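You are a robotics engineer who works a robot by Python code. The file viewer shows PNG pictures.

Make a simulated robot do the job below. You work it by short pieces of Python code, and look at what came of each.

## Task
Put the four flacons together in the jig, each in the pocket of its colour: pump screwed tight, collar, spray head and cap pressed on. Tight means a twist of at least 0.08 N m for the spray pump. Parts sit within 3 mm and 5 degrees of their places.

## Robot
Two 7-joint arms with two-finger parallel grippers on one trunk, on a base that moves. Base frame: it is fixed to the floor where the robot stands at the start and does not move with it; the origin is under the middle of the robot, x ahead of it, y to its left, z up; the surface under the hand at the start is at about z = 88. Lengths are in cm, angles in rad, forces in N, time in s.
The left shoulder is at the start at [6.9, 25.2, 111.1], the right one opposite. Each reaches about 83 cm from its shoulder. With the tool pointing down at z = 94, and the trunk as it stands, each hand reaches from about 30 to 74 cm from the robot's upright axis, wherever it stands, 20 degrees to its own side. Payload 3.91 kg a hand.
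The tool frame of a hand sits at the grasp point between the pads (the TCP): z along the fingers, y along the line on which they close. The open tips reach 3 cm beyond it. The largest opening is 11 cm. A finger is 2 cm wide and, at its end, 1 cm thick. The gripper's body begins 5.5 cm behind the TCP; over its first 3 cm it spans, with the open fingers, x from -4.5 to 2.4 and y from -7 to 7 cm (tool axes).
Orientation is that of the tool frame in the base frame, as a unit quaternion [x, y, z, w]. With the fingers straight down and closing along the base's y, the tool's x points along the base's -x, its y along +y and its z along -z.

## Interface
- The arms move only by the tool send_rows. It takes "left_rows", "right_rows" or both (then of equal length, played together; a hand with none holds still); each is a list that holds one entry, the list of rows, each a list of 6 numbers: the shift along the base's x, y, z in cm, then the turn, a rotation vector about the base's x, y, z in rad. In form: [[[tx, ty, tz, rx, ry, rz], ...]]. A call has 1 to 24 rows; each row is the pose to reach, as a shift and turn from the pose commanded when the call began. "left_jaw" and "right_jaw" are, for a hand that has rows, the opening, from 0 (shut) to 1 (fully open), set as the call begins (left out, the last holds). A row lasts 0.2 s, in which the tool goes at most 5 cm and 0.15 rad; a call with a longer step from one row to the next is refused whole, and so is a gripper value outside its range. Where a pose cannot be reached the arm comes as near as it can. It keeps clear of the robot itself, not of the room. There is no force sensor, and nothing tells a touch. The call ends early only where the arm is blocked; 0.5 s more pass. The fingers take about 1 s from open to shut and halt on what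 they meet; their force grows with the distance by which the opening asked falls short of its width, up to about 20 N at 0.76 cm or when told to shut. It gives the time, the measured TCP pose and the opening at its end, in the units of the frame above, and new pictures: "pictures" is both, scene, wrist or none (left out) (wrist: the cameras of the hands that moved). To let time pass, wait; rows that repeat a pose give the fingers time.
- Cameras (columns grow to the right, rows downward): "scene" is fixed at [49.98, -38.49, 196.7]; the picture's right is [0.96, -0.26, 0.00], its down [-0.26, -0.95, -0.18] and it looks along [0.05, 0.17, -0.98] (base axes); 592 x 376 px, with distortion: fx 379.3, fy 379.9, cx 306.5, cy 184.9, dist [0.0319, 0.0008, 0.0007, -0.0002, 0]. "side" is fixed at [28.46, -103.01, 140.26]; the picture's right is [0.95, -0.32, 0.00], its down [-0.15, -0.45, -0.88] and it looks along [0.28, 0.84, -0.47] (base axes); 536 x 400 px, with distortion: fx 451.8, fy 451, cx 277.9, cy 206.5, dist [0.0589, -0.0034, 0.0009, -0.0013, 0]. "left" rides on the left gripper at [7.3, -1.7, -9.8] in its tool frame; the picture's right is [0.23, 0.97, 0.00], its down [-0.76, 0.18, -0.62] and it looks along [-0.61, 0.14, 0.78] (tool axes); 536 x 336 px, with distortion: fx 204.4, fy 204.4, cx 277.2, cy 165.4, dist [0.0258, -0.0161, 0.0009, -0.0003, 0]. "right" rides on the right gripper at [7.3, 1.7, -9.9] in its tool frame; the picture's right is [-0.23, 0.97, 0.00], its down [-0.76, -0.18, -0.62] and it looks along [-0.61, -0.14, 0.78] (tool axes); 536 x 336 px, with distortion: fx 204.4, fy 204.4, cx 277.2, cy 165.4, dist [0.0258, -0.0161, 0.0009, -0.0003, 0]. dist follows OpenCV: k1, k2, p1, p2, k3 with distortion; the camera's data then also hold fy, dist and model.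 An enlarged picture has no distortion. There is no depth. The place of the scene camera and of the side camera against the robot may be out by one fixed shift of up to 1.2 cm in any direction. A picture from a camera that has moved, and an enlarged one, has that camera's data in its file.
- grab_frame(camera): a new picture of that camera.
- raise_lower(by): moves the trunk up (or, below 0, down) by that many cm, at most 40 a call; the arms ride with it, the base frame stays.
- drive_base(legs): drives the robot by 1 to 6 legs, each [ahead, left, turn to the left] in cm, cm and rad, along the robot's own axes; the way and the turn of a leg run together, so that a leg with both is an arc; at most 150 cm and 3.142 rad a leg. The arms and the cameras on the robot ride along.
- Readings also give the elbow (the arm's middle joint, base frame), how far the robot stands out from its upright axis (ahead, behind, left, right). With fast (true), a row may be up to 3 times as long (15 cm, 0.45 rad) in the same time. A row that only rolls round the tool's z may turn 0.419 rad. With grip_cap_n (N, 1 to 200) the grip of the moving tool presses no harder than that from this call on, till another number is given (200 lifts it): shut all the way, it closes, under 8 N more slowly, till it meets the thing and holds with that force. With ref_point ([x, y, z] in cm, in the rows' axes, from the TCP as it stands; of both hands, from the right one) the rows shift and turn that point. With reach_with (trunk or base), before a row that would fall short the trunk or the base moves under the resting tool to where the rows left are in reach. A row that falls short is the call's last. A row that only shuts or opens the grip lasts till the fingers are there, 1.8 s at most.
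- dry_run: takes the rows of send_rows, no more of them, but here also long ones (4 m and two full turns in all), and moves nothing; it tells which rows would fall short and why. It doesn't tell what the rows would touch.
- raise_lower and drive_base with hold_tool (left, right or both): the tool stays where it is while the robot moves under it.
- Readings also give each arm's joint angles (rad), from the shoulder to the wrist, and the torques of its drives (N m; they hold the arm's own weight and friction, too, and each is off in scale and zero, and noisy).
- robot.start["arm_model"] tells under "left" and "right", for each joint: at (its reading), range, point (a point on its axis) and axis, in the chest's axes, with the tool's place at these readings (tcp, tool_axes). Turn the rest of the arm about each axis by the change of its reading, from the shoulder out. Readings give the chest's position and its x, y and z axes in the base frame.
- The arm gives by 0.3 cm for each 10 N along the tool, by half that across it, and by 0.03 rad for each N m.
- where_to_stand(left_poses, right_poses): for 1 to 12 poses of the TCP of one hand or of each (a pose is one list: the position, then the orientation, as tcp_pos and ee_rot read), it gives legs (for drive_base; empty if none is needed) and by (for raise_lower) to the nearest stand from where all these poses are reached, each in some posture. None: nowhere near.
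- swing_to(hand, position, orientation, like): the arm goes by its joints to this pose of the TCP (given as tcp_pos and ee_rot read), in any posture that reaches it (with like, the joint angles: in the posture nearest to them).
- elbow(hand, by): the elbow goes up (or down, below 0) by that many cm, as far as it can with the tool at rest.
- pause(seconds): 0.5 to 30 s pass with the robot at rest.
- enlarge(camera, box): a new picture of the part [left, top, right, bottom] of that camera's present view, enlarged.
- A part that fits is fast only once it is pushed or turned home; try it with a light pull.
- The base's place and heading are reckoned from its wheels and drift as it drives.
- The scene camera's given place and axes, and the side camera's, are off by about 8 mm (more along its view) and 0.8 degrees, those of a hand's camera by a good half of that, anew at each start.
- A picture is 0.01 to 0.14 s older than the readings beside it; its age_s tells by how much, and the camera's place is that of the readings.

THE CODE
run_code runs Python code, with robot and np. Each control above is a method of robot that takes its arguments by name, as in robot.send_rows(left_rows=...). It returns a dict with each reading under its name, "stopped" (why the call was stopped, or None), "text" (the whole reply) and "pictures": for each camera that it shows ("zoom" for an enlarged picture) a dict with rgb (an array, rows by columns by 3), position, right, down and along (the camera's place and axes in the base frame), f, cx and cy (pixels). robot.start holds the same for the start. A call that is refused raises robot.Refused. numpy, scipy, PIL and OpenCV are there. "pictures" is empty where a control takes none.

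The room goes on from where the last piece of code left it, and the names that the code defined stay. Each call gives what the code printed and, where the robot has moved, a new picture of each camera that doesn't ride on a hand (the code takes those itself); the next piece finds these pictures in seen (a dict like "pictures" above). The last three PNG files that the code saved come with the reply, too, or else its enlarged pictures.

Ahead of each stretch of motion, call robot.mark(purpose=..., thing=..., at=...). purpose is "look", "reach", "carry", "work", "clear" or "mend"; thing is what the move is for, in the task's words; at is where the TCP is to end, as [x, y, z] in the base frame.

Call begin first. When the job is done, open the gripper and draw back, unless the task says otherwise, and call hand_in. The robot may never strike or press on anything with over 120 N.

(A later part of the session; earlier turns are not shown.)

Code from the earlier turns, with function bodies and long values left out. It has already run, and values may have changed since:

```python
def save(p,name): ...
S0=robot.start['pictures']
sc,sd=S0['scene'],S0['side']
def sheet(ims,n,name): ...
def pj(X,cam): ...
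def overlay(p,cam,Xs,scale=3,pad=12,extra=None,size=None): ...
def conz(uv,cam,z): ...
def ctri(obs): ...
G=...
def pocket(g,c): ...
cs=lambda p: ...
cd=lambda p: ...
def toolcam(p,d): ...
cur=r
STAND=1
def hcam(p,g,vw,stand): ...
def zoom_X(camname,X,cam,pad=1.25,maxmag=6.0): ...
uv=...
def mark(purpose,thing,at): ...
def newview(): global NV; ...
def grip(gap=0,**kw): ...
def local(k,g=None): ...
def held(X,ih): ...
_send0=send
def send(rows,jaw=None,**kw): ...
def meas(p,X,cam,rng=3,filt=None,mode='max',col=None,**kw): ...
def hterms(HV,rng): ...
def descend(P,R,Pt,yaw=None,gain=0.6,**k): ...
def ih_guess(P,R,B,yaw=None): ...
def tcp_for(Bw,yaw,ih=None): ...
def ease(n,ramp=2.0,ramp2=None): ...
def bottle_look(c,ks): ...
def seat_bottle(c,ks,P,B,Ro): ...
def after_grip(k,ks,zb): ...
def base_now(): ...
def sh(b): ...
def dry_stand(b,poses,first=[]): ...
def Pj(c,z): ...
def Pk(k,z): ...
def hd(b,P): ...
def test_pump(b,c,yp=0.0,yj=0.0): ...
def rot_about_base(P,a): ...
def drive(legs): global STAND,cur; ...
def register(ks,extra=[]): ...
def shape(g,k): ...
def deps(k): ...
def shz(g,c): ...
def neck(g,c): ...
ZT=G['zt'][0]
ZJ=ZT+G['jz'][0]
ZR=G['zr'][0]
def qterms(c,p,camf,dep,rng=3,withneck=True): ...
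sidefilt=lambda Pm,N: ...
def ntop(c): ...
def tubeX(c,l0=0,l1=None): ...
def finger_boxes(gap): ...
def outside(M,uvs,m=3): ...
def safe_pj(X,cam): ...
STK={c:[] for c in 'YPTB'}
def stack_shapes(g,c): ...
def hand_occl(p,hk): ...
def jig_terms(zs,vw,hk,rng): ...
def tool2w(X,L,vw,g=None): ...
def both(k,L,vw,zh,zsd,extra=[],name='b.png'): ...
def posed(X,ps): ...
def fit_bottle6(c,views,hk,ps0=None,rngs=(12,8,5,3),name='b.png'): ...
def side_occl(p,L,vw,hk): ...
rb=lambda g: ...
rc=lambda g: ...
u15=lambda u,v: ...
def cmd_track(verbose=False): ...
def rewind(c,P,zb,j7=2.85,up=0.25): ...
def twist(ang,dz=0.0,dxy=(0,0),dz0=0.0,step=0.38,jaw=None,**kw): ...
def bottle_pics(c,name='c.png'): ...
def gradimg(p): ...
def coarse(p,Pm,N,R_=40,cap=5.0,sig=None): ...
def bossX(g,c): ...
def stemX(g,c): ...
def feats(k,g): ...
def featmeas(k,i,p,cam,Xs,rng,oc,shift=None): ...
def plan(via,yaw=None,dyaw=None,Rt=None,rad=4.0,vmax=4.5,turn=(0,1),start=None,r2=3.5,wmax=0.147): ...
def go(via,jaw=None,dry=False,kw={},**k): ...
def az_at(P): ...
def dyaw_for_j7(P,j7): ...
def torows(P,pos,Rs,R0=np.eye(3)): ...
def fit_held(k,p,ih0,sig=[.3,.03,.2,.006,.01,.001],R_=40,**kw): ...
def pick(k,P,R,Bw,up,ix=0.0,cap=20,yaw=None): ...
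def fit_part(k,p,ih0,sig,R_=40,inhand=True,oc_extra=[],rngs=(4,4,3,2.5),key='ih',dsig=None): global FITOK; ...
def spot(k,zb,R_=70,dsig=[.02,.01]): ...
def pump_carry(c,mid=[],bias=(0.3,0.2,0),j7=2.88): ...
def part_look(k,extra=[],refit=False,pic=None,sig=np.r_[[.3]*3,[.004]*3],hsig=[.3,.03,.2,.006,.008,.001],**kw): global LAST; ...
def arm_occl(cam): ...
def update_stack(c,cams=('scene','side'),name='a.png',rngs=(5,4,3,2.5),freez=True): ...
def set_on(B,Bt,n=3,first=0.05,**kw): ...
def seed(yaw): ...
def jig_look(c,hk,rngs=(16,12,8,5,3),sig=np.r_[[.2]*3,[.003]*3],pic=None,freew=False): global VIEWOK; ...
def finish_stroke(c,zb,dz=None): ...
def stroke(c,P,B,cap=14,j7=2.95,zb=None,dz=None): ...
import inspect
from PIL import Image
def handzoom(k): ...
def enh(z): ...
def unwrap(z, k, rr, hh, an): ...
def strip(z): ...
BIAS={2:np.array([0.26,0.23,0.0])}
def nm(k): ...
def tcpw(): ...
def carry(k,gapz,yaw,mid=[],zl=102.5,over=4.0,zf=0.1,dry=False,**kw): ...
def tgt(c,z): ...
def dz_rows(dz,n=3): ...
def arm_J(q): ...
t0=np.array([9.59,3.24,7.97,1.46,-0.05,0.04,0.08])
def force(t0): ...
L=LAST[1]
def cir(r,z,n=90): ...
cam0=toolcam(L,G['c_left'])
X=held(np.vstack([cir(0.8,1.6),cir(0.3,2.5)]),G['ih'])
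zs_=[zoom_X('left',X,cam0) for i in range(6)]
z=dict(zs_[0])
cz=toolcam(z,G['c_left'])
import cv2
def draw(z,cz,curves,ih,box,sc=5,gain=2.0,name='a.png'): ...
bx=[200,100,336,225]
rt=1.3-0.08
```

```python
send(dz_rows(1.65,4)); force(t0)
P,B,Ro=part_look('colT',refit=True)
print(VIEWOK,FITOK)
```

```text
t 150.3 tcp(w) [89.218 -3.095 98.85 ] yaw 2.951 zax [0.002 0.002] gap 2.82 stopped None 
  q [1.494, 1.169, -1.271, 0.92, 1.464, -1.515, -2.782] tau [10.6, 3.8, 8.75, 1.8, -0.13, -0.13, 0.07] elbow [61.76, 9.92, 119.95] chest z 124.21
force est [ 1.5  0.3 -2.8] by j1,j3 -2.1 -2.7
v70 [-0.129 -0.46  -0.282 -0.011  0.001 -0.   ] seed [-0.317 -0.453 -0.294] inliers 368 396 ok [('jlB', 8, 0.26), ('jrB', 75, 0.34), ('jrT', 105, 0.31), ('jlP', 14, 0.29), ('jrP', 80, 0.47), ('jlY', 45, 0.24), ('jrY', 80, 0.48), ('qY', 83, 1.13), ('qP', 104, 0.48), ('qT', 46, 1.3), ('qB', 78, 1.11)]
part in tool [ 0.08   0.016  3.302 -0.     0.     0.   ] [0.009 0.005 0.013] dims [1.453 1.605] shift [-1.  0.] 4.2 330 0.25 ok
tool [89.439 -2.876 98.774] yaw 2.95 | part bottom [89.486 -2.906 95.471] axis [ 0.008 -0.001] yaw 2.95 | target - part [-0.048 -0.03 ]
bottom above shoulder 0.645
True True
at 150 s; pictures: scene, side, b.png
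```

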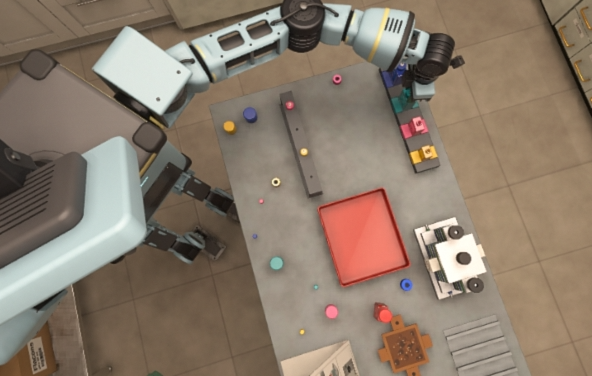

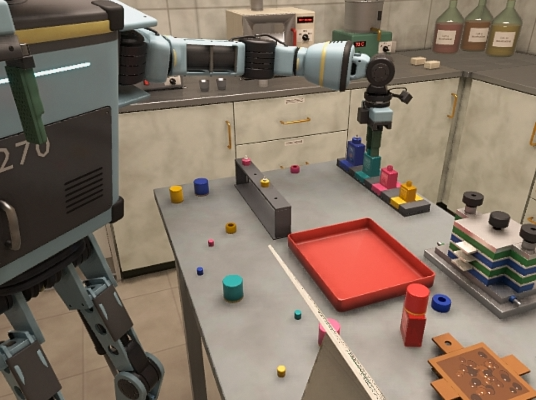

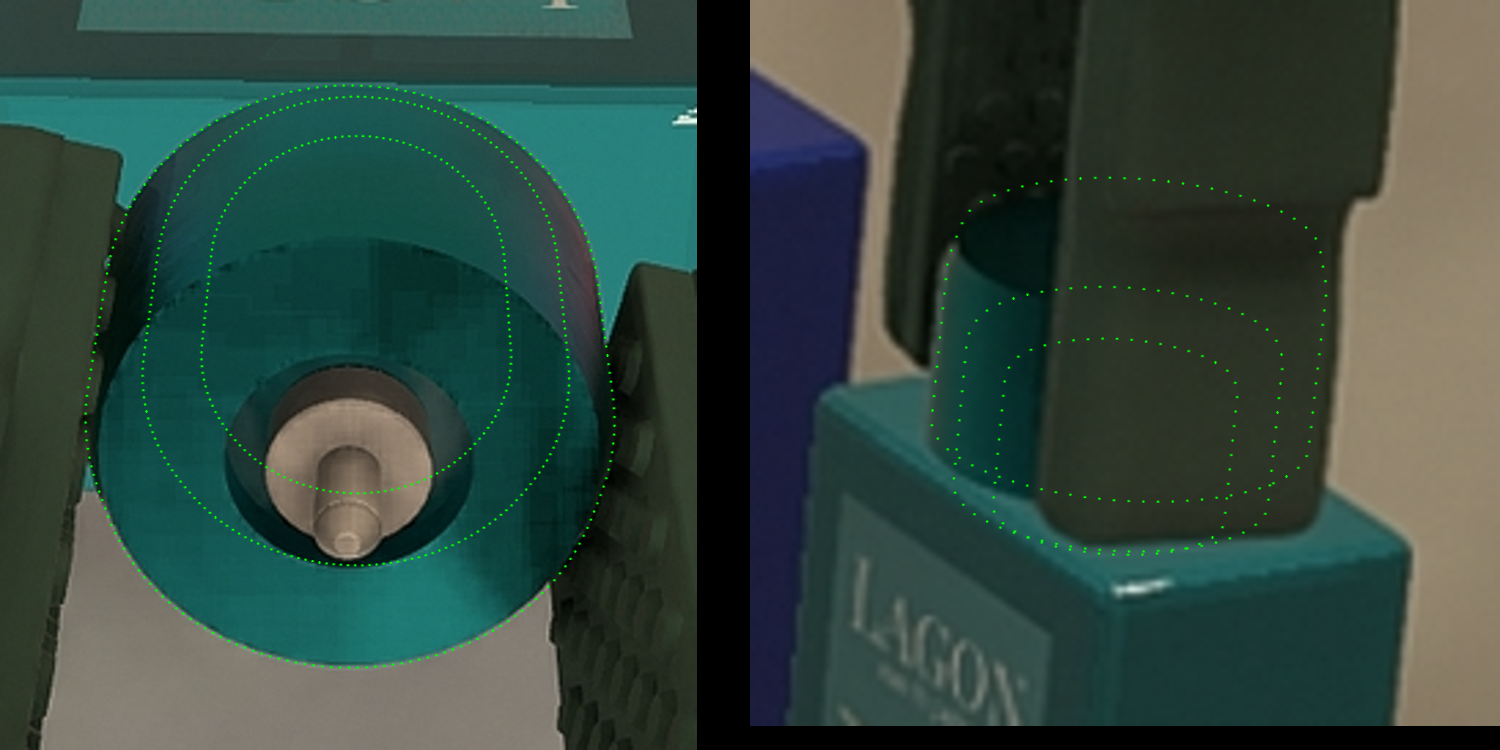

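```python
send(dz_rows(-0.55,2))
STK['T'].append(('colT',0.15))
def leave_to(k,yaw,gap,hz,mid=[],zl=None,release=None,last=None,over=4.0,dry=False,**kw):
    P0=tcpw(); H=Pk(k,hz)
    zl=zl or P0[2]+5.5
    via=[[P0[0],P0[1],zl]]+list(mid)+[[H[0],H[1],hz+over],list(H)]
    if dry: return go(via,yaw=yaw,dry=True,**kw)
    if release:
        mark('clear',nm(last),[P0[0],P0[1],zl]); grip(release)
    mark('reach',nm(k),list(Pk(k,(ZR if k[0]=='p' else ZT)+3.4)))
    return go(via,yaw=yaw,jaw=gap/11.0,**kw)
leave_to('hT',2.3,3.0,94.2,dry=True)
leave_to('hT',2.3,3.9,94.2,release=3.9,last='colT',over=5)
k='hT'
P,R,Bw=spot(k,ZT)
update_stack('T')
```

```text
t 151.2 tcp(w) [89.199 -3.205 98.41 ] yaw 2.949 zax [0.002 0.002] gap 2.82 stopped None 
  q [1.485, 1.162, -1.271, 0.911, 1.464, -1.506, -2.784] tau [8.99, 3.62, 7.96, 1.65, 0.01, 0.05, 0.12] elbow [62.03, 9.68, 119.84] chest z 124.22
18 rows: every row is in reach
t 152.3 tcp(w) [89.089 -3.197 98.32 ] yaw 2.949 zax [0.002 0.002] gap 3.92 stopped None 
  q [1.482, 1.162, -1.271, 0.913, 1.466, -1.503, -2.784] tau [9.77, 3.74, 8.31, 1.37, 0.0, 0.04, 0.06] elbow [62.03, 9.68, 119.84] chest z 124.21
t 156.3 tcp(w) [ 50.791 -48.912  97.97 ] yaw 2.317 zax [ 0.004 -0.002] gap 2.83 stopped stopped in row 18 (left hand): the arm was blocked; the commanded pose is now the measured one 
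  q [1.573, 0.26, -1.396, 1.297, 1.319, -1.614, -2.138] tau [12.85, -0.96, 7.21, 2.47, -0.04, 0.08, 0.09] elbow [55.55, -18.61, 116.19] chest z 124.01
time: 156.3
left_tcp_pos: [50.27, -49.29, 97.97]
left_ee_rot: [0.913, -0.408, 0.002, 0.0]
left_finger_gap: 2.83
left_joint angles: [1.573, 0.26, -1.396, 1.297, 1.319, -1.614, -2.138]
left_joint torques: [12.85, -0.96, 7.21, 2.47, -0.04, 0.08, 0.09]
left_elbow: [55.55, -18.61, 116.19]
right_tcp_pos: [14.88, -57.07, 127.19]
right_ee_rot: [0.405, 0.914, -0.001, -0.001]
right_finger_gap: 10.98
right_joint angles: [-0.096, 2.393, 0.75, 1.993, -0.77, 1.471, -2.311]
right_joint torques: [11.14, 5.42, 5.62, -4.78, 0.1, 0.13, -0.02]
right_elbow: [-16.09, -54.7, 147.32]
left joints allow a turn about the tool's z of: [0.873, -5.411]
trunk travel left (down, up): [-49.0, 2.5]
robot x, y, heading: [9.62, -13.83, -0.834]
stands out: [63.6, 28.0, 38.1, 54.3]
chest position: [9.92, -14.41, 124.01]
chest axes: [[0.654, -0.7194, -0.2338], [0.74, 0.6726, 0.0003], [0.157, -0.1732, 0.9723]]
stopped in row 18 (left hand): the arm was blocked; the commanded pose is now the measured one
part in tool [-0.822 -1.237 10.32   0.002 -0.004 -0.   ] [0.029 0.004 0.069] dims [0.604 1.206] shift [-49.   4.] 1.6 45 0.31 ok
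seen at [ 51.057 -47.521  87.695] expected [ 50.626 -48.261  87.684] tool [ 50.664 -48.938  98.017]
T flacon - pocket [0.134 0.002 0.038] top part colT [-0.001 -0.001  0.18 ] [0.026 0.025 0.134]
at 156 s; pictures: scene, side, b.png, a.png
```

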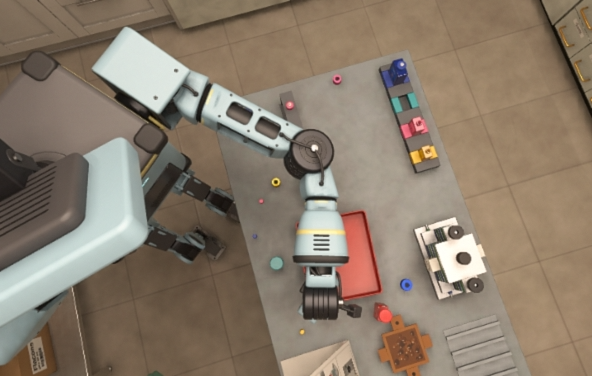

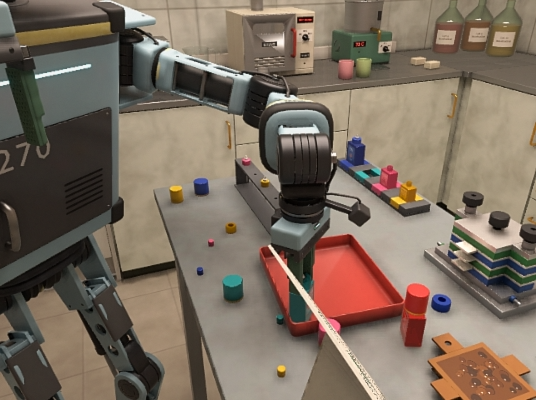

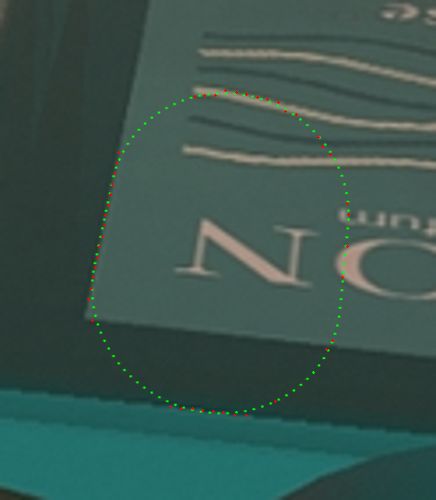

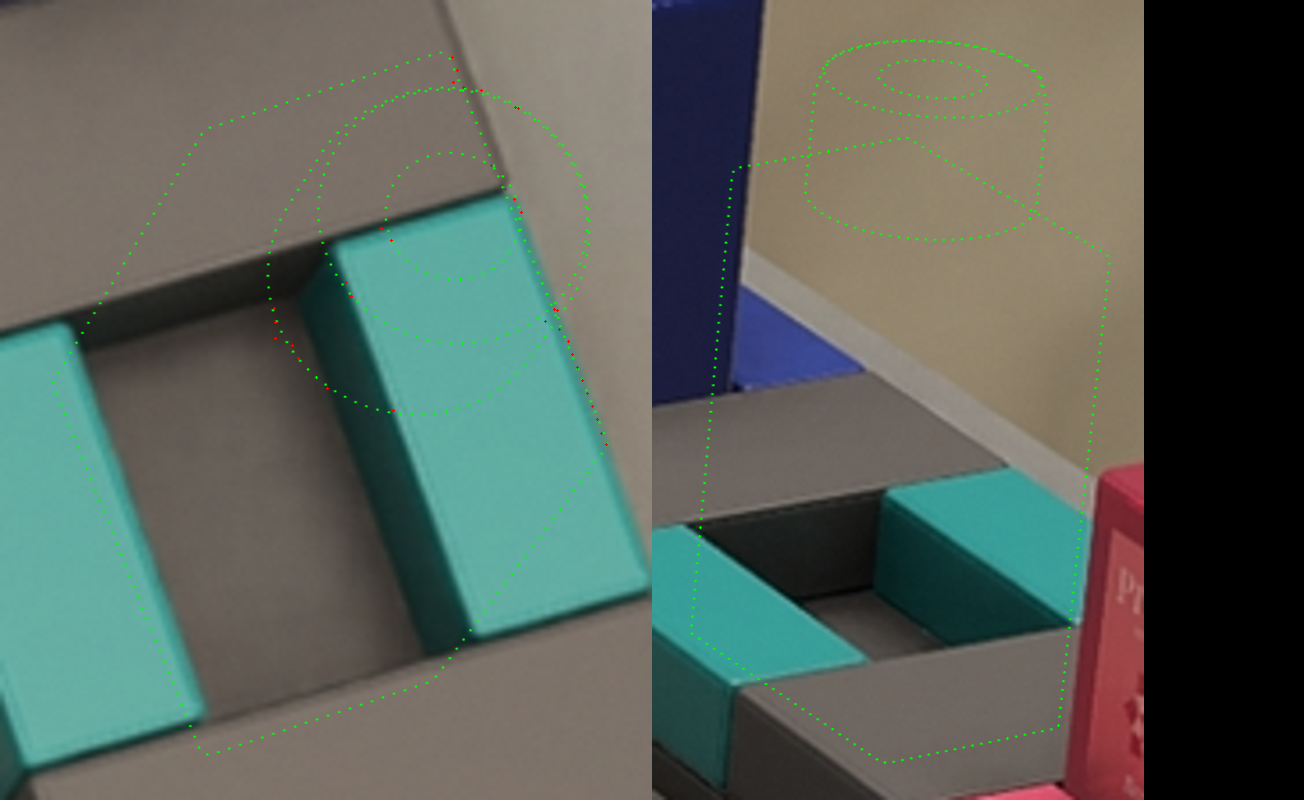

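```python
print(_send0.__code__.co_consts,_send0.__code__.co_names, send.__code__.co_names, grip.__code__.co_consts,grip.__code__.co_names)
print(G['qT'],G['dhT'],G['hT'],STK)
zs1=robot.enlarge(camera='side',box=[255,255,365,345])['pictures']['zoom']
zs2=robot.enlarge(camera='scene',box=[255,240,405,345])['pictures']['zoom']
Lh=robot.grab_frame(camera='left')['pictures']['left']
Image.fromarray(zs1['rgb']).resize((zs1['rgb'].shape[1]*2,zs1['rgb'].shape[0]*2),Image.LANCZOS).save('a.png')
Image.fromarray(zs2['rgb']).resize((zs2['rgb'].shape[1]*2,zs2['rgb'].shape[0]*2),Image.LANCZOS).save('b.png')
Image.fromarray(Lh['rgb']).resize((1072,672),Image.LANCZOS).save('c.png')
```

```text
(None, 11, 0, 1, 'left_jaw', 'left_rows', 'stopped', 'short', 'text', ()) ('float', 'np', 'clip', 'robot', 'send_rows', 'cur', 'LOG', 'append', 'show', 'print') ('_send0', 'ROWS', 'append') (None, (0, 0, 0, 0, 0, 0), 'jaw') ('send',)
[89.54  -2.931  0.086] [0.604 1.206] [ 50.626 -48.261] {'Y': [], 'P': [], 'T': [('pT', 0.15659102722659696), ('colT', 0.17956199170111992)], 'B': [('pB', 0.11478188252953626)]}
at 156 s; pictures: a.png, b.png, c.png
```

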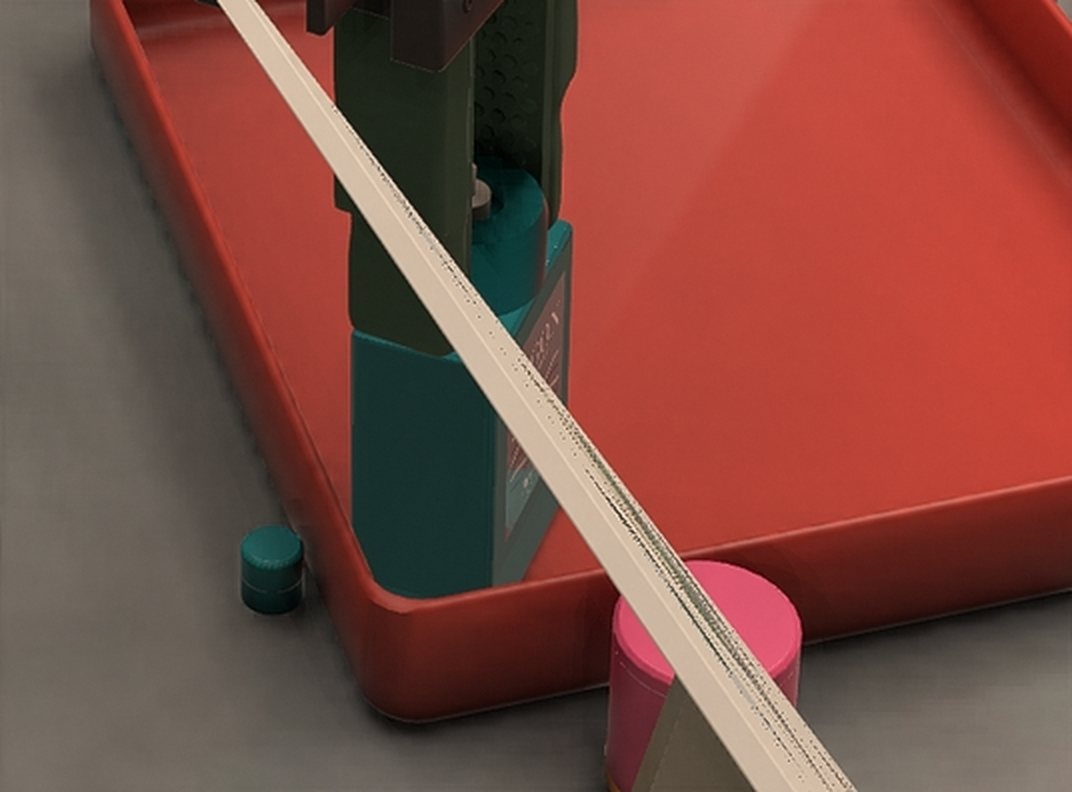

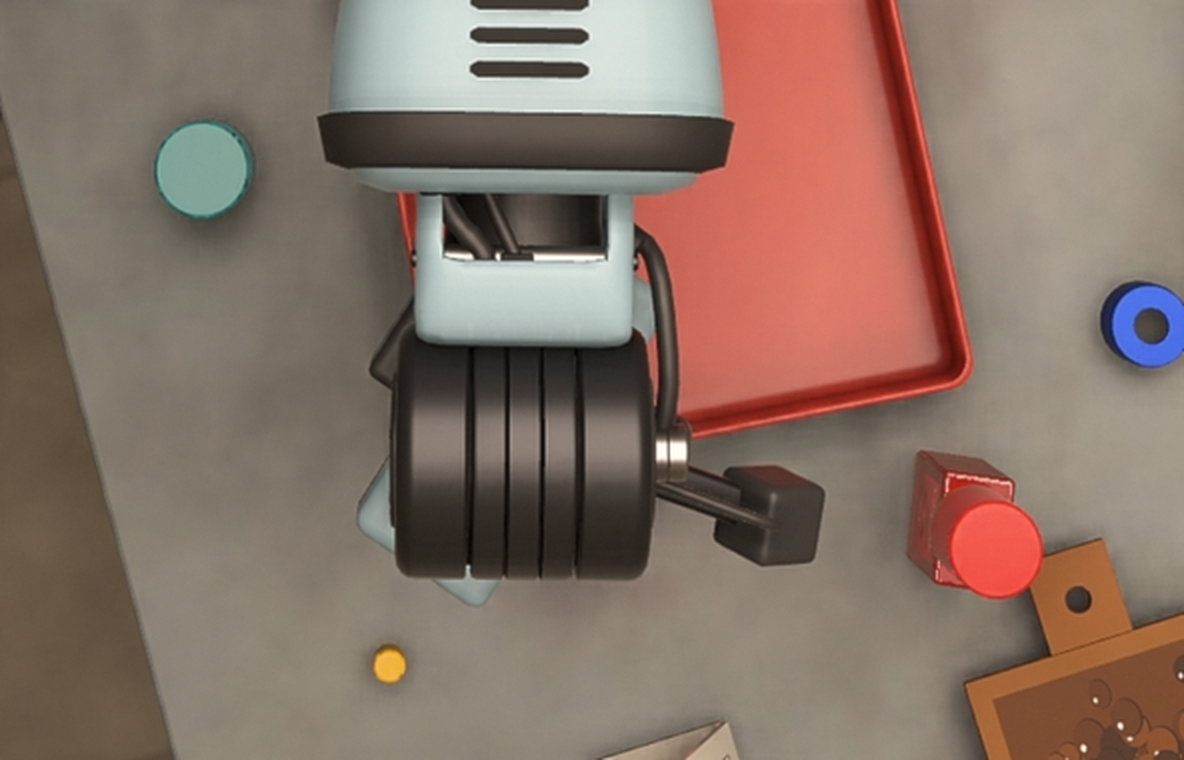

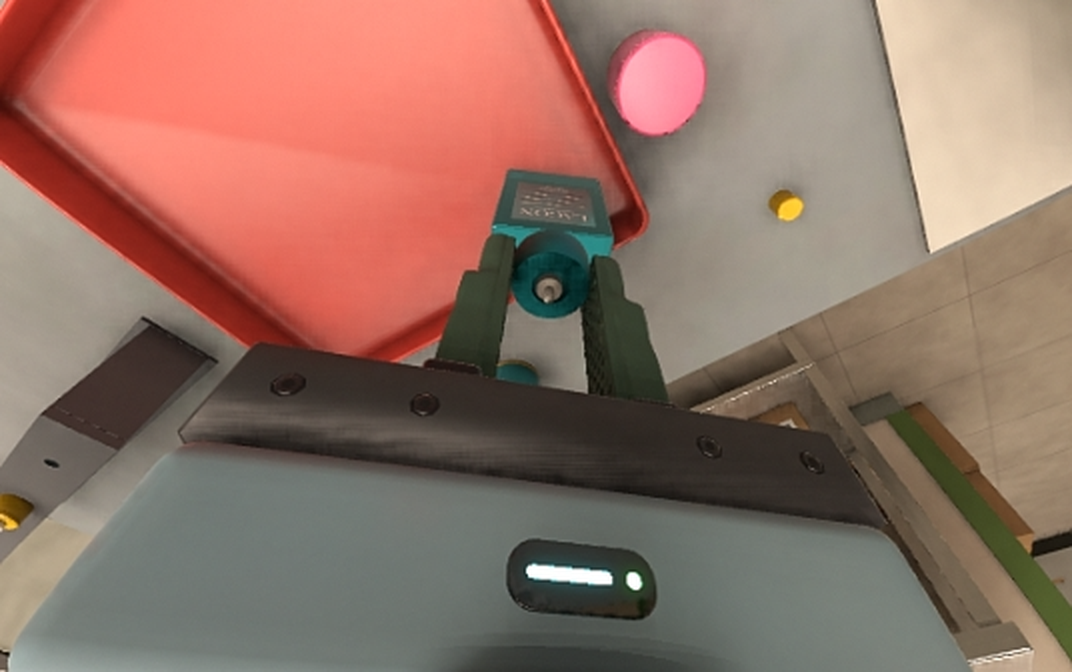

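```python
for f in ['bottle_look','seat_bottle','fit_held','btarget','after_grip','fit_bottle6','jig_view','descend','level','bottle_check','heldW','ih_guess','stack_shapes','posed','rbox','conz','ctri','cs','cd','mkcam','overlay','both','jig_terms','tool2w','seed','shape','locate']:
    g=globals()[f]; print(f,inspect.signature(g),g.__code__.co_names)
print(G['dbT'],G['dnT'],G['jT'],pocket(G,'T'),G['jf'],G['jz'],G['zf'],G['ihB'],G['jig'],G['ih'])
print(local('bT').shape,local('bT').min(0),local('bT').max(0))
print(sc.keys(),S0.keys())
```

```text
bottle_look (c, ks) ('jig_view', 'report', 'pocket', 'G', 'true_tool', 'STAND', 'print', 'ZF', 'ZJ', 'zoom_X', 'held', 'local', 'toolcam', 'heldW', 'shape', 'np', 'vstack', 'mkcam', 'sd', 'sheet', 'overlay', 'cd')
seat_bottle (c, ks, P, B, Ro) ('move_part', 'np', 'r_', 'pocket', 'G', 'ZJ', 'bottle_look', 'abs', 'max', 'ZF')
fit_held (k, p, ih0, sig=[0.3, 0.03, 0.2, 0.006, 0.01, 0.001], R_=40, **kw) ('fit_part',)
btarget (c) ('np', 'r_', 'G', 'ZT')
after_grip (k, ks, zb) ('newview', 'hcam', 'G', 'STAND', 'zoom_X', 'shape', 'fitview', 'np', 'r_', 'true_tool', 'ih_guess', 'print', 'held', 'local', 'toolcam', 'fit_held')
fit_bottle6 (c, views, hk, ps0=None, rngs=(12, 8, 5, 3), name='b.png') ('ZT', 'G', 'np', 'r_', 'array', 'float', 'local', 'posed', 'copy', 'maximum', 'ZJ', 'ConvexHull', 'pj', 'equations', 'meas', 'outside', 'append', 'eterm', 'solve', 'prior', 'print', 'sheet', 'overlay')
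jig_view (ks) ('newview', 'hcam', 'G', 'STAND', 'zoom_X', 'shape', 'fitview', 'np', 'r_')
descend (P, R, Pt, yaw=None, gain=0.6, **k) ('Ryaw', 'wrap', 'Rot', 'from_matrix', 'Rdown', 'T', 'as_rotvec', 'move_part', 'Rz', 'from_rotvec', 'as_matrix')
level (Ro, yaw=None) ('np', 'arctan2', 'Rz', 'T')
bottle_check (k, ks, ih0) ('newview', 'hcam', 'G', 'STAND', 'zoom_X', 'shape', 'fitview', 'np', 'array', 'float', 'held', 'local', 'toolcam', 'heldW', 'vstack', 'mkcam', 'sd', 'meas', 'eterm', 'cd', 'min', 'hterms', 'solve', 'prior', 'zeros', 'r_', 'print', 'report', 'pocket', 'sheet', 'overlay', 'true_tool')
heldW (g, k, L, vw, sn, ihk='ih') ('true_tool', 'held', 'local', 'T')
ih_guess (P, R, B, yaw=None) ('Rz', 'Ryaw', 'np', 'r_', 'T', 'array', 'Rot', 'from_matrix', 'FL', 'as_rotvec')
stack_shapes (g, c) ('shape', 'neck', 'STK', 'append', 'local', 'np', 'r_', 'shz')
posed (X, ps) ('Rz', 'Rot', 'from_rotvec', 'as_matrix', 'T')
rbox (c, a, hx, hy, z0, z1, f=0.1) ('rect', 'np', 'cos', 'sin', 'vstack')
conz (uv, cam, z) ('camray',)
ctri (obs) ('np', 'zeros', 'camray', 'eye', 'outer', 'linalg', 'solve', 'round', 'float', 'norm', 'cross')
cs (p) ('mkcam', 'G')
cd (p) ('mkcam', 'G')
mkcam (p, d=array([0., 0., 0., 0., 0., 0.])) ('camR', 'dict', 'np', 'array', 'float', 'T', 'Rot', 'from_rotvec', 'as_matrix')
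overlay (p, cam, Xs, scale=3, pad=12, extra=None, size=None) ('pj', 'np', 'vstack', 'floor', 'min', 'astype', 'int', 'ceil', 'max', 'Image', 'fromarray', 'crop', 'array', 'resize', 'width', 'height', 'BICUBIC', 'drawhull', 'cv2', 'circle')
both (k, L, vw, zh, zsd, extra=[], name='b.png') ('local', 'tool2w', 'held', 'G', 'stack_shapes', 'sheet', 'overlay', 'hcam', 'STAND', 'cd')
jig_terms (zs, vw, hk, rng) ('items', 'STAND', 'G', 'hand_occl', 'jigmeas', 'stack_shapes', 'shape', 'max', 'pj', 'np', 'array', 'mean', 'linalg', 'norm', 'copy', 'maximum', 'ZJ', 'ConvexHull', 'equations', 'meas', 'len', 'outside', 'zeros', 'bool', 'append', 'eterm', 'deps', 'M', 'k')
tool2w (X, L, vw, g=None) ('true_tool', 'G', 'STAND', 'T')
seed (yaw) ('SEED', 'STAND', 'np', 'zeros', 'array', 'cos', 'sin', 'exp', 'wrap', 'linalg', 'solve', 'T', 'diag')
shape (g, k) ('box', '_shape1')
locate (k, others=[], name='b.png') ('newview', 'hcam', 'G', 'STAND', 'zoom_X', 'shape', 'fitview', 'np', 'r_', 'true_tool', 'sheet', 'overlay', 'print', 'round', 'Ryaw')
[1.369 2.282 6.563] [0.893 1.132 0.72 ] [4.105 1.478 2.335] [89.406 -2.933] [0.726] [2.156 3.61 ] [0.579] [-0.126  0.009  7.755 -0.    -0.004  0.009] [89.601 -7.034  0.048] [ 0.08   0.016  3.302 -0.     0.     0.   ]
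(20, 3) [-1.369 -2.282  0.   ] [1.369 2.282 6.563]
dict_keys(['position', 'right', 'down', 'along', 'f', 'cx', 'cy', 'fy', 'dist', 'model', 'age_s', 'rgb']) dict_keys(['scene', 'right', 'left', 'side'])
at 156 s; pictures: none, as the robot has not moved
```

```python
G['qT']=np.r_[pocket(G,'T'),0.048]
STK['T'][1]=('colT',0.15)
vw=newview(); 
Lh=robot.grab_frame(camera='left')['pictures']['left']; cam0=toolcam(Lh,G['c_left'])
ihc=np.array([0.08,0.016,3.302,0,0,0])
zc_=zoom_X('left',held(local('colT'),ihc),cam0)
im1=fit_part('colT',zc_,ihc,[0.3,0.05,0.3,0.02,0.02,0.001]); ihc=G['ih'].copy(); print(ihc,FITOK,type(im1))
ihb=np.array([ihc[0],ihc[1],ihc[2]+0.15+6.563,ihc[3],ihc[4],0.0])
zb2=zoom_X('left',held(local('bT'),ihb),cam0); czb=toolcam(zb2,G['c_left'])
ims=[]
for yw in (-0.1,0.1):
    ihb[5]=yw
    ims.append(overlay(zb2,czb,[held(local('bT'),ihb),held(local('colT'),ihc)],scale=2))
sheet(ims,2,'a.png')
Image.fromarray(sc['rgb'][170:310,270:430]).resize((960,840),Image.BICUBIC).save('b.png')
```

```text
part in tool [ 0.094  0.019  3.074  0.001 -0.015  0.   ] [0.009 0.005 0.013] dims [1.453 1.605] shift [0. 6.] 3.6 338 0.28 ok
[ 0.094  0.019  3.074  0.001 -0.015  0.   ] True <class 'PIL.Image.Image'>
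at 156 s; pictures: a.png, b.png
```

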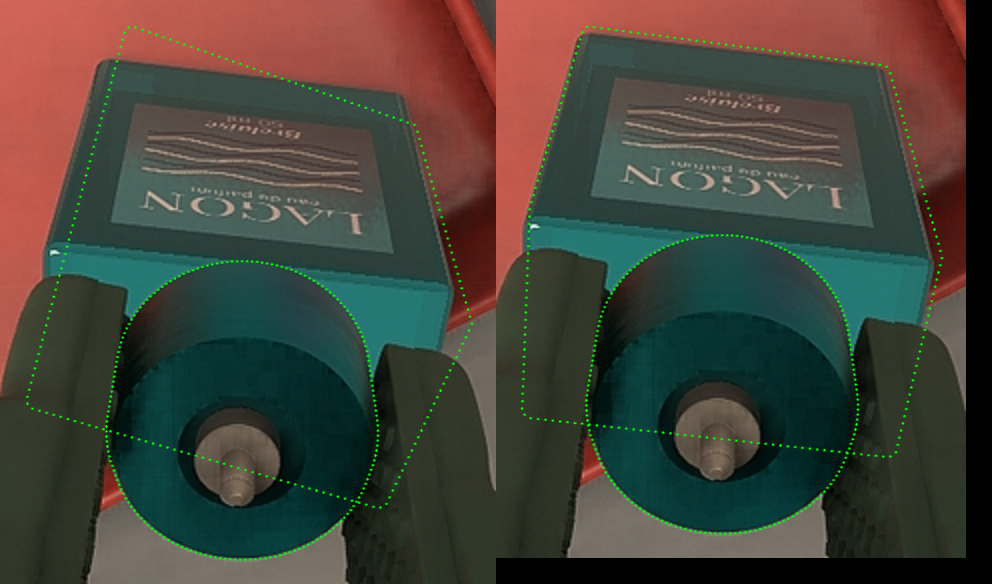

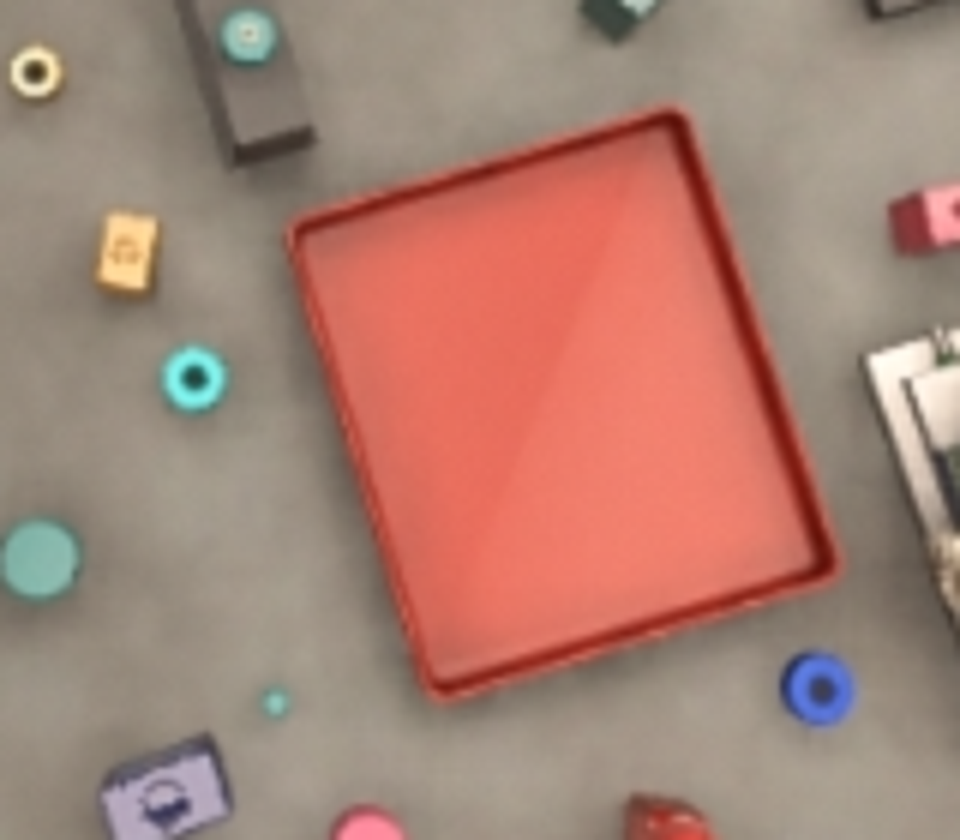

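```python
ihb[5]=0.1
G['ihcol']=ihc.copy()
def fit_bT(ih0,sig=[0.2,0.1,0.2,0.02,0.02,0.05]):
    Lh=robot.grab_frame(camera='left')['pictures']['left']; cam0=toolcam(Lh,G['c_left'])
    zb2=zoom_X('left',held(local('bT'),ih0),cam0)
    return fit_part('bT',zb2,ih0,sig,R_=12,oc_extra=[held(local('colT'),G['ihcol'])])
try:
    im=fit_bT(ihb); im.save('a.png'); print(G['ih'],FITOK)
except Exception as e:
    import traceback; traceback.print_exc()
# tray rim corners (outer), start picture
cam_s=cs(sc)
old=[(283,224),(682,100),(845,580),(436,707)]
TR0=np.array([conz(np.array([270+(u+0.5)/6-0.5,170+(v+0.5)/6-0.5]),cam_s,90.3) for u,v in old]); print(np.round(TR0,1))
print('centre',TR0.mean(0))
Lw=hcam(Lh,G,vw,STAND)
print([np.round(conz(np.array([(u+0.5)/2-0.5,(v+0.5)/2-0.5]),Lw,90.3),1) for u,v in [(655,232),(370,375)]])
print(conz(np.array([255+972/1190*150,240+383/760*96]),cs(seen['scene']),90.3))
```

```text
part in tool [-0.007 -0.001  9.93   0.001 -0.009  0.123] [0.054 0.008 0.085] dims [1.369 2.282 6.563] shift [-4.  2.] 3.7 112 0.4 ok
[-0.007 -0.001  9.93   0.001 -0.009  0.123] True
[[ 56.2 -26.9  90.3]
 [ 76.2 -25.8  90.3]
 [ 77.3 -49.1  90.3]
 [ 57.6 -50.1  90.3]]
centre [ 66.817 -37.969  90.3  ]
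Traceback (most recent call last):
  File "code106", line 16, in <module>
    Lw=hcam(Lh,G,vw,STAND)
  File "code21", line 5, in hcam
    c=mkcam(p,g['c_left']+g[vw]);w=g['w%d'%stand];Rw=Rz(w[2])
                          ~^^^^
TypeError: unhashable type: 'dict'
at 156 s; pictures: a.png
```

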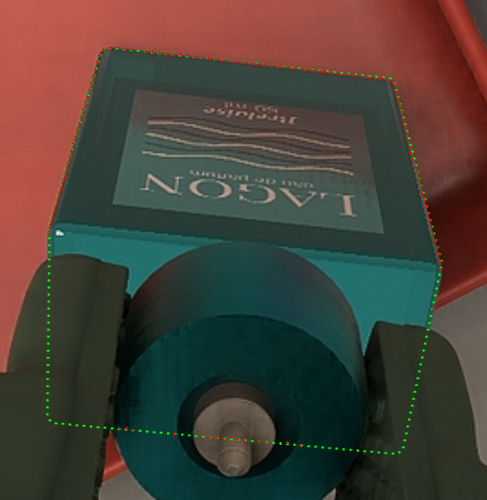

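```python
ih0=np.array([0.04,0.0,3.074+0.15+6.563,0.001,-0.01,0.123])
im=fit_bT(ih0,sig=[0.2,0.1,0.03,0.01,0.01,0.05]); print(G['ih'],FITOK)
yawT=np.pi+0.048-G['ih'][5]
Pt=tcp_for(np.r_[pocket(G,'T'),ZJ+0.7],yawT)-BIAS[2]
P0=tcpw(); print(P0,Pt,yawT)
via=[[P0[0],P0[1],107.5],[80,-7,107.5],[Pt[0],Pt[1],106.0],list(Pt)]
go(via,yaw=yawT,dry=True,vmax=4.0)
mark('mend','teal flacon',[Pt[0],Pt[1],Pt[2]-2.3])
go(via,yaw=yawT,vmax=4.0,turn=(0.2,0.85))
_jt0=jig_terms
SKIP=set()
def jig_terms(*a,**k):
    return [t for t in _jt0(*a,**k) if t.k not in SKIP]
SKIP.add('qT')
im=fit_bT(G['ih'].copy(),sig=[0.2,0.1,0.03,0.01,0.01,0.05]); im.save('a.png')
P,B,Ro=part_look('bT'); print(VIEWOK,FITOK)
```

```text
part in tool [ 0.021  0.01   9.8    0.006 -0.008  0.13 ] [0.023 0.01  0.029] dims [1.369 2.282 6.563] shift [-2.  1.] 3.7 111 0.52 ok
[ 0.021  0.01   9.8    0.006 -0.008  0.13 ] True
[ 50.791 -48.912  97.97 ] [ 89.126  -3.152 100.34 ] 3.06001876135127
22 rows: every row is in reach
t 161.6 tcp(w) [ 89.284  -2.863 100.13 ] yaw 3.059 zax [0.006 0.01 ] gap 2.83 stopped None 
  q [1.504, 1.176, -1.241, 0.929, 1.436, -1.548, -2.67] tau [10.32, 4.74, 8.02, 1.84, -0.06, -0.04, 0.09] elbow [61.7, 9.99, 120.31] chest z 124.19
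part in tool [ 0.159  0.023  9.801 -0.    -0.008  0.144] [0.034 0.057 0.03 ] dims [1.369 2.282 6.563] shift [ 3. -3.] 1.5 54 0.67 BAD
Traceback (most recent call last):
  File "code107", line 16, in <module>
    P,B,Ro=part_look('bT'); print(VIEWOK,FITOK)
           ~~~~~~~~~^^^^^^
  File "code78", line 9, in part_look
    c=k[-1];vw,L,zs,T=jig_look(c,k,pic=pic,sig=sig,**kw)
                      ~~~~~~~~^^^^^^^^^^^^^^^^^^^^^^^^^^
  File "code84", line 20, in jig_look
    T=jig_terms(zs,vw,hk,rng);s,sv=solve(G,T+[prior(vw,mu,sig)],[vw],5)
  File "code107", line 13, in jig_terms
    return [t for t in _jt0(*a,**k) if t.k not in SKIP]
                                       ^^^
AttributeError: 'tuple' object has no attribute 'k'
at 162 s; pictures: scene, side, a.png
```

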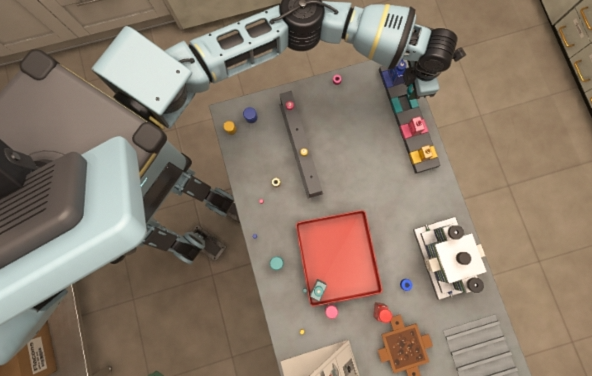

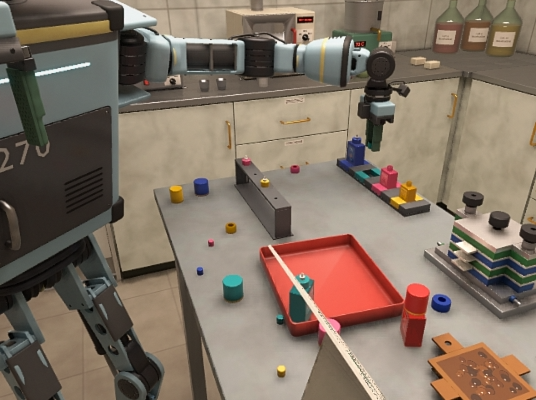

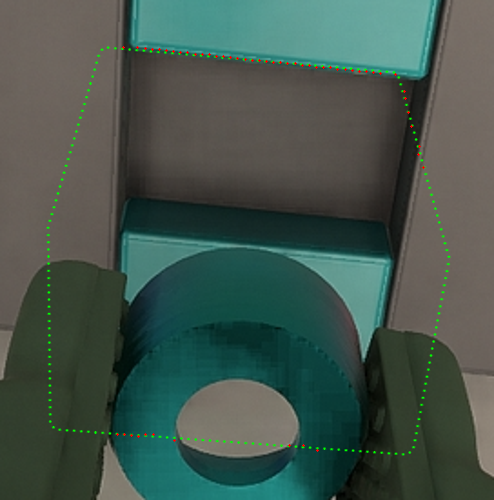

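```python
jig_terms=_jt0
zs1=robot.enlarge(camera='side',box=[255,255,365,345])['pictures']['zoom']
zs2=robot.enlarge(camera='scene',box=[275,260,374,323])['pictures']['zoom']
zs3=robot.enlarge(camera='scene',box=[265,195,445,325])['pictures']['zoom']
for z_,n_ in ((zs1,'a.png'),(zs2,'b.png'),(zs3,'c.png')):
    Image.fromarray(z_['rgb']).resize((z_['rgb'].shape[1]*2,z_['rgb'].shape[0]*2),Image.LANCZOS).save(n_)
print(zs3['rgb'].shape,zs2['rgb'].shape)
```

```text
(380, 592, 3) (380, 592, 3)
at 162 s; pictures: a.png, b.png, c.png
```

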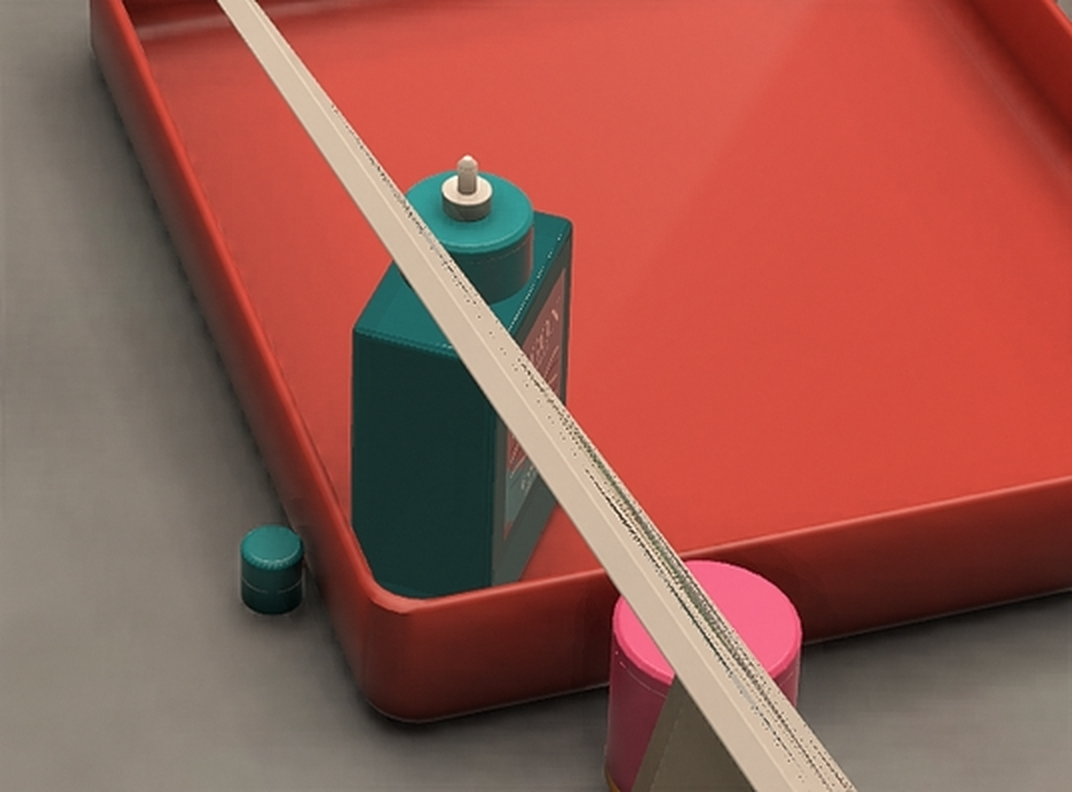

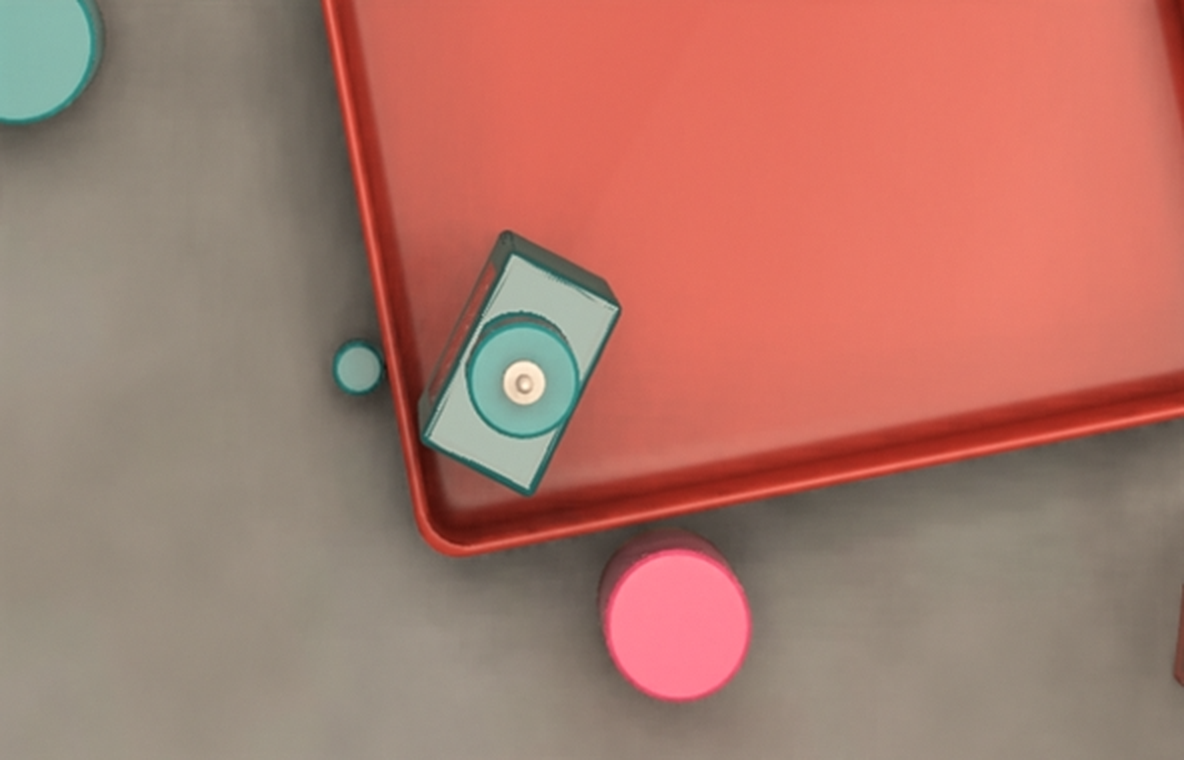

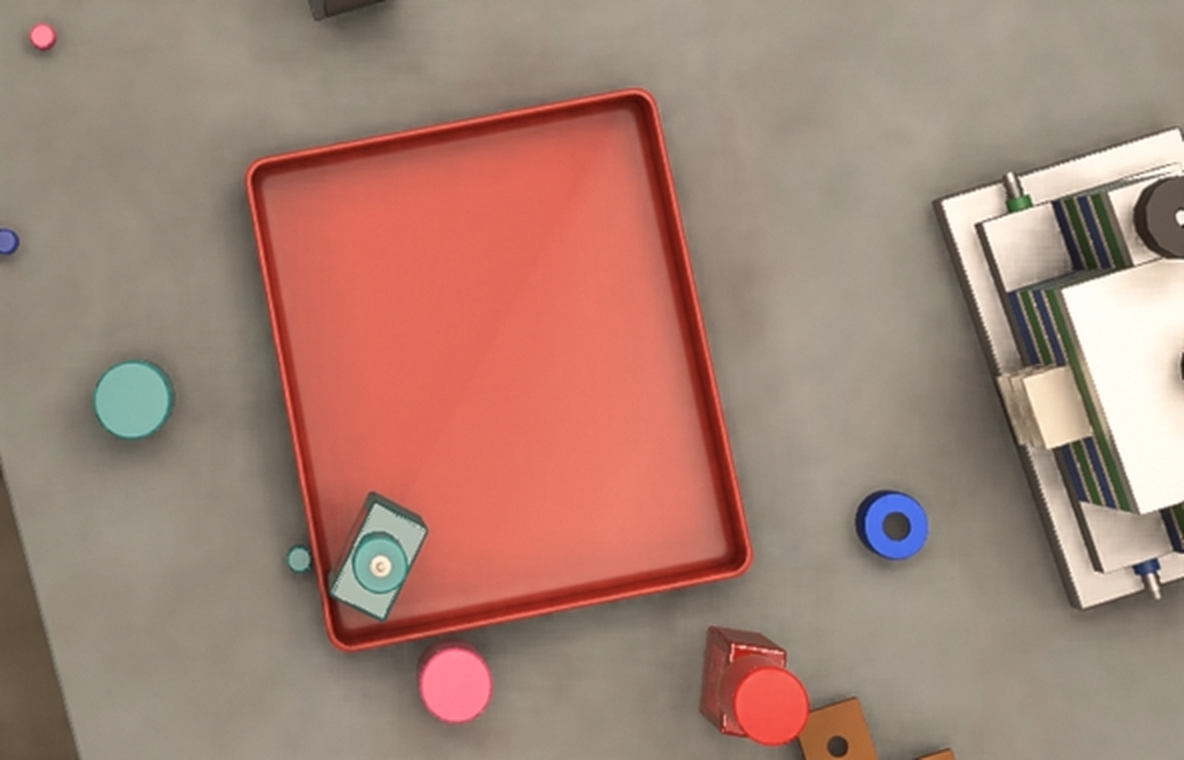

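```python
def leave_to(k,yaw,gap,hz,mid=[],zl=None,release=None,last=None,over=4.0,dry=False,purpose='reach',**kw):
    assert gap>1.5 and (release is None or release>1.5)      # openings are in cm
    P0=tcpw(); H=Pk(k,hz)
    zl=zl or P0[2]+5.5
    via=[[P0[0],P0[1],zl]]+list(mid)+[[H[0],H[1],hz+over],list(H)]
    if dry: return go(via,yaw=yaw,dry=True,**kw)
    if release:
        g0=cur['left_finger_gap']
        mark('clear',nm(last),[P0[0],P0[1],zl]); grip(release)
        assert cur['left_finger_gap']>g0+0.5, 'fingers did not open'
        assert gap>g0+0.5, 'would close on the part again'
    mark(purpose,nm(k),list(Pk(k,(ZR if k[0]=='p' else ZT)+3.4)))
    return go(via,yaw=yaw,jaw=gap,**kw)
# flacon in the tray, from the fixed cameras (stem tip)
ta=ctri([(np.array([(524+0.5)/2-0.5,(381+0.5)/2-0.5]),cs(zs2)),(np.array([(467+0.5)/2-0.5,(158+0.5)/2-0.5]),cd(zs1))]); print('stem tip',ta)
TR1=np.array([conz(np.array([(u+0.5)/2-0.5,(v+0.5)/2-0.5]),cs(zs3),90.3) for u,v in [(245,160),(652,84),(753,573),(331,656)]]); print(np.round(TR1,1),TR1.mean(0)-TR0.mean(0))
print('hT',conz(np.array([(358+0.5)/2-0.5,(368+0.5)/2-0.5]),cs(zs2),88.9),'capP',conz(np.array([(678+0.5)/2-0.5,(624+0.5)/2-0.5]),cs(zs2),91.28),G['capP'])
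G['ih']=G['ihcol'].copy()
Pt=tcp_for(np.array([78.0,-6.0,ZT+0.06]),3.06); P0=tcpw(); print(Pt)
via=[[82,-4.5,P0[2]],[Pt[0],Pt[1],Pt[2]+5],list(Pt)]
go(via,yaw=3.06,dry=True,vmax=3.0)
```

```text
stem tip (array([ 51.068, -48.685,  97.144]), [0.009, 0.009])
[[ 49.4 -29.6  90.3]
 [ 69.3 -30.8  90.3]
 [ 67.8 -53.9  90.3]
 [ 47.9 -52.8  90.3]] [-8.231 -3.838  0.   ]
hT [ 47.444 -48.368  88.9  ] capP [ 53.133 -55.258  91.28 ] [ 53.1   -55.266]
[77.908 -5.974 90.817]
9 rows: every row is in reach
at 162 s; pictures: scene, side
```

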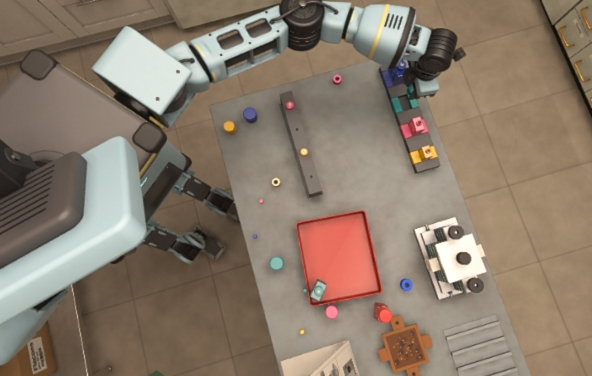

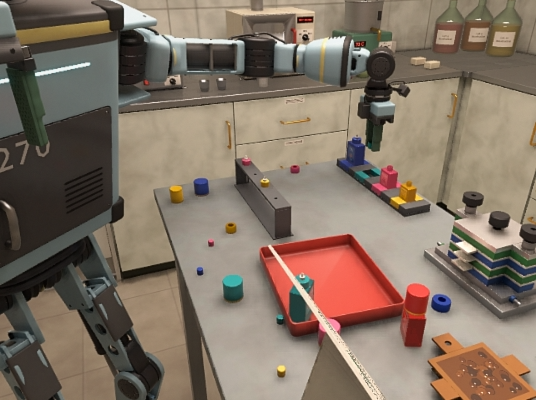

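```python
mark('mend','teal collar',list(Pt))
go(via,yaw=3.06,vmax=3.0)
zs1=zoom_X('side',np.array([[76,-8,ZT],[80,-4,ZT+3]]),cd(sd)); save(zs1,'a.png')
print(cur['left_joint torques'])
```

```text
t 163.7 tcp(w) [77.772 -6.044 91.09 ] yaw 3.063 zax [ 0.004 -0.002] gap 2.83 stopped None 
  q [1.222, 1.356, -1.288, 1.517, 1.461, -1.283, -2.244] tau [7.44, 7.35, 9.97, 1.5, -0.11, 0.01, 0.03] elbow [59.45, 16.35, 119.0] chest z 124.19
[7.44, 7.35, 9.97, 1.5, -0.11, 0.01, 0.03]
at 164 s; pictures: scene, side, a.png
```

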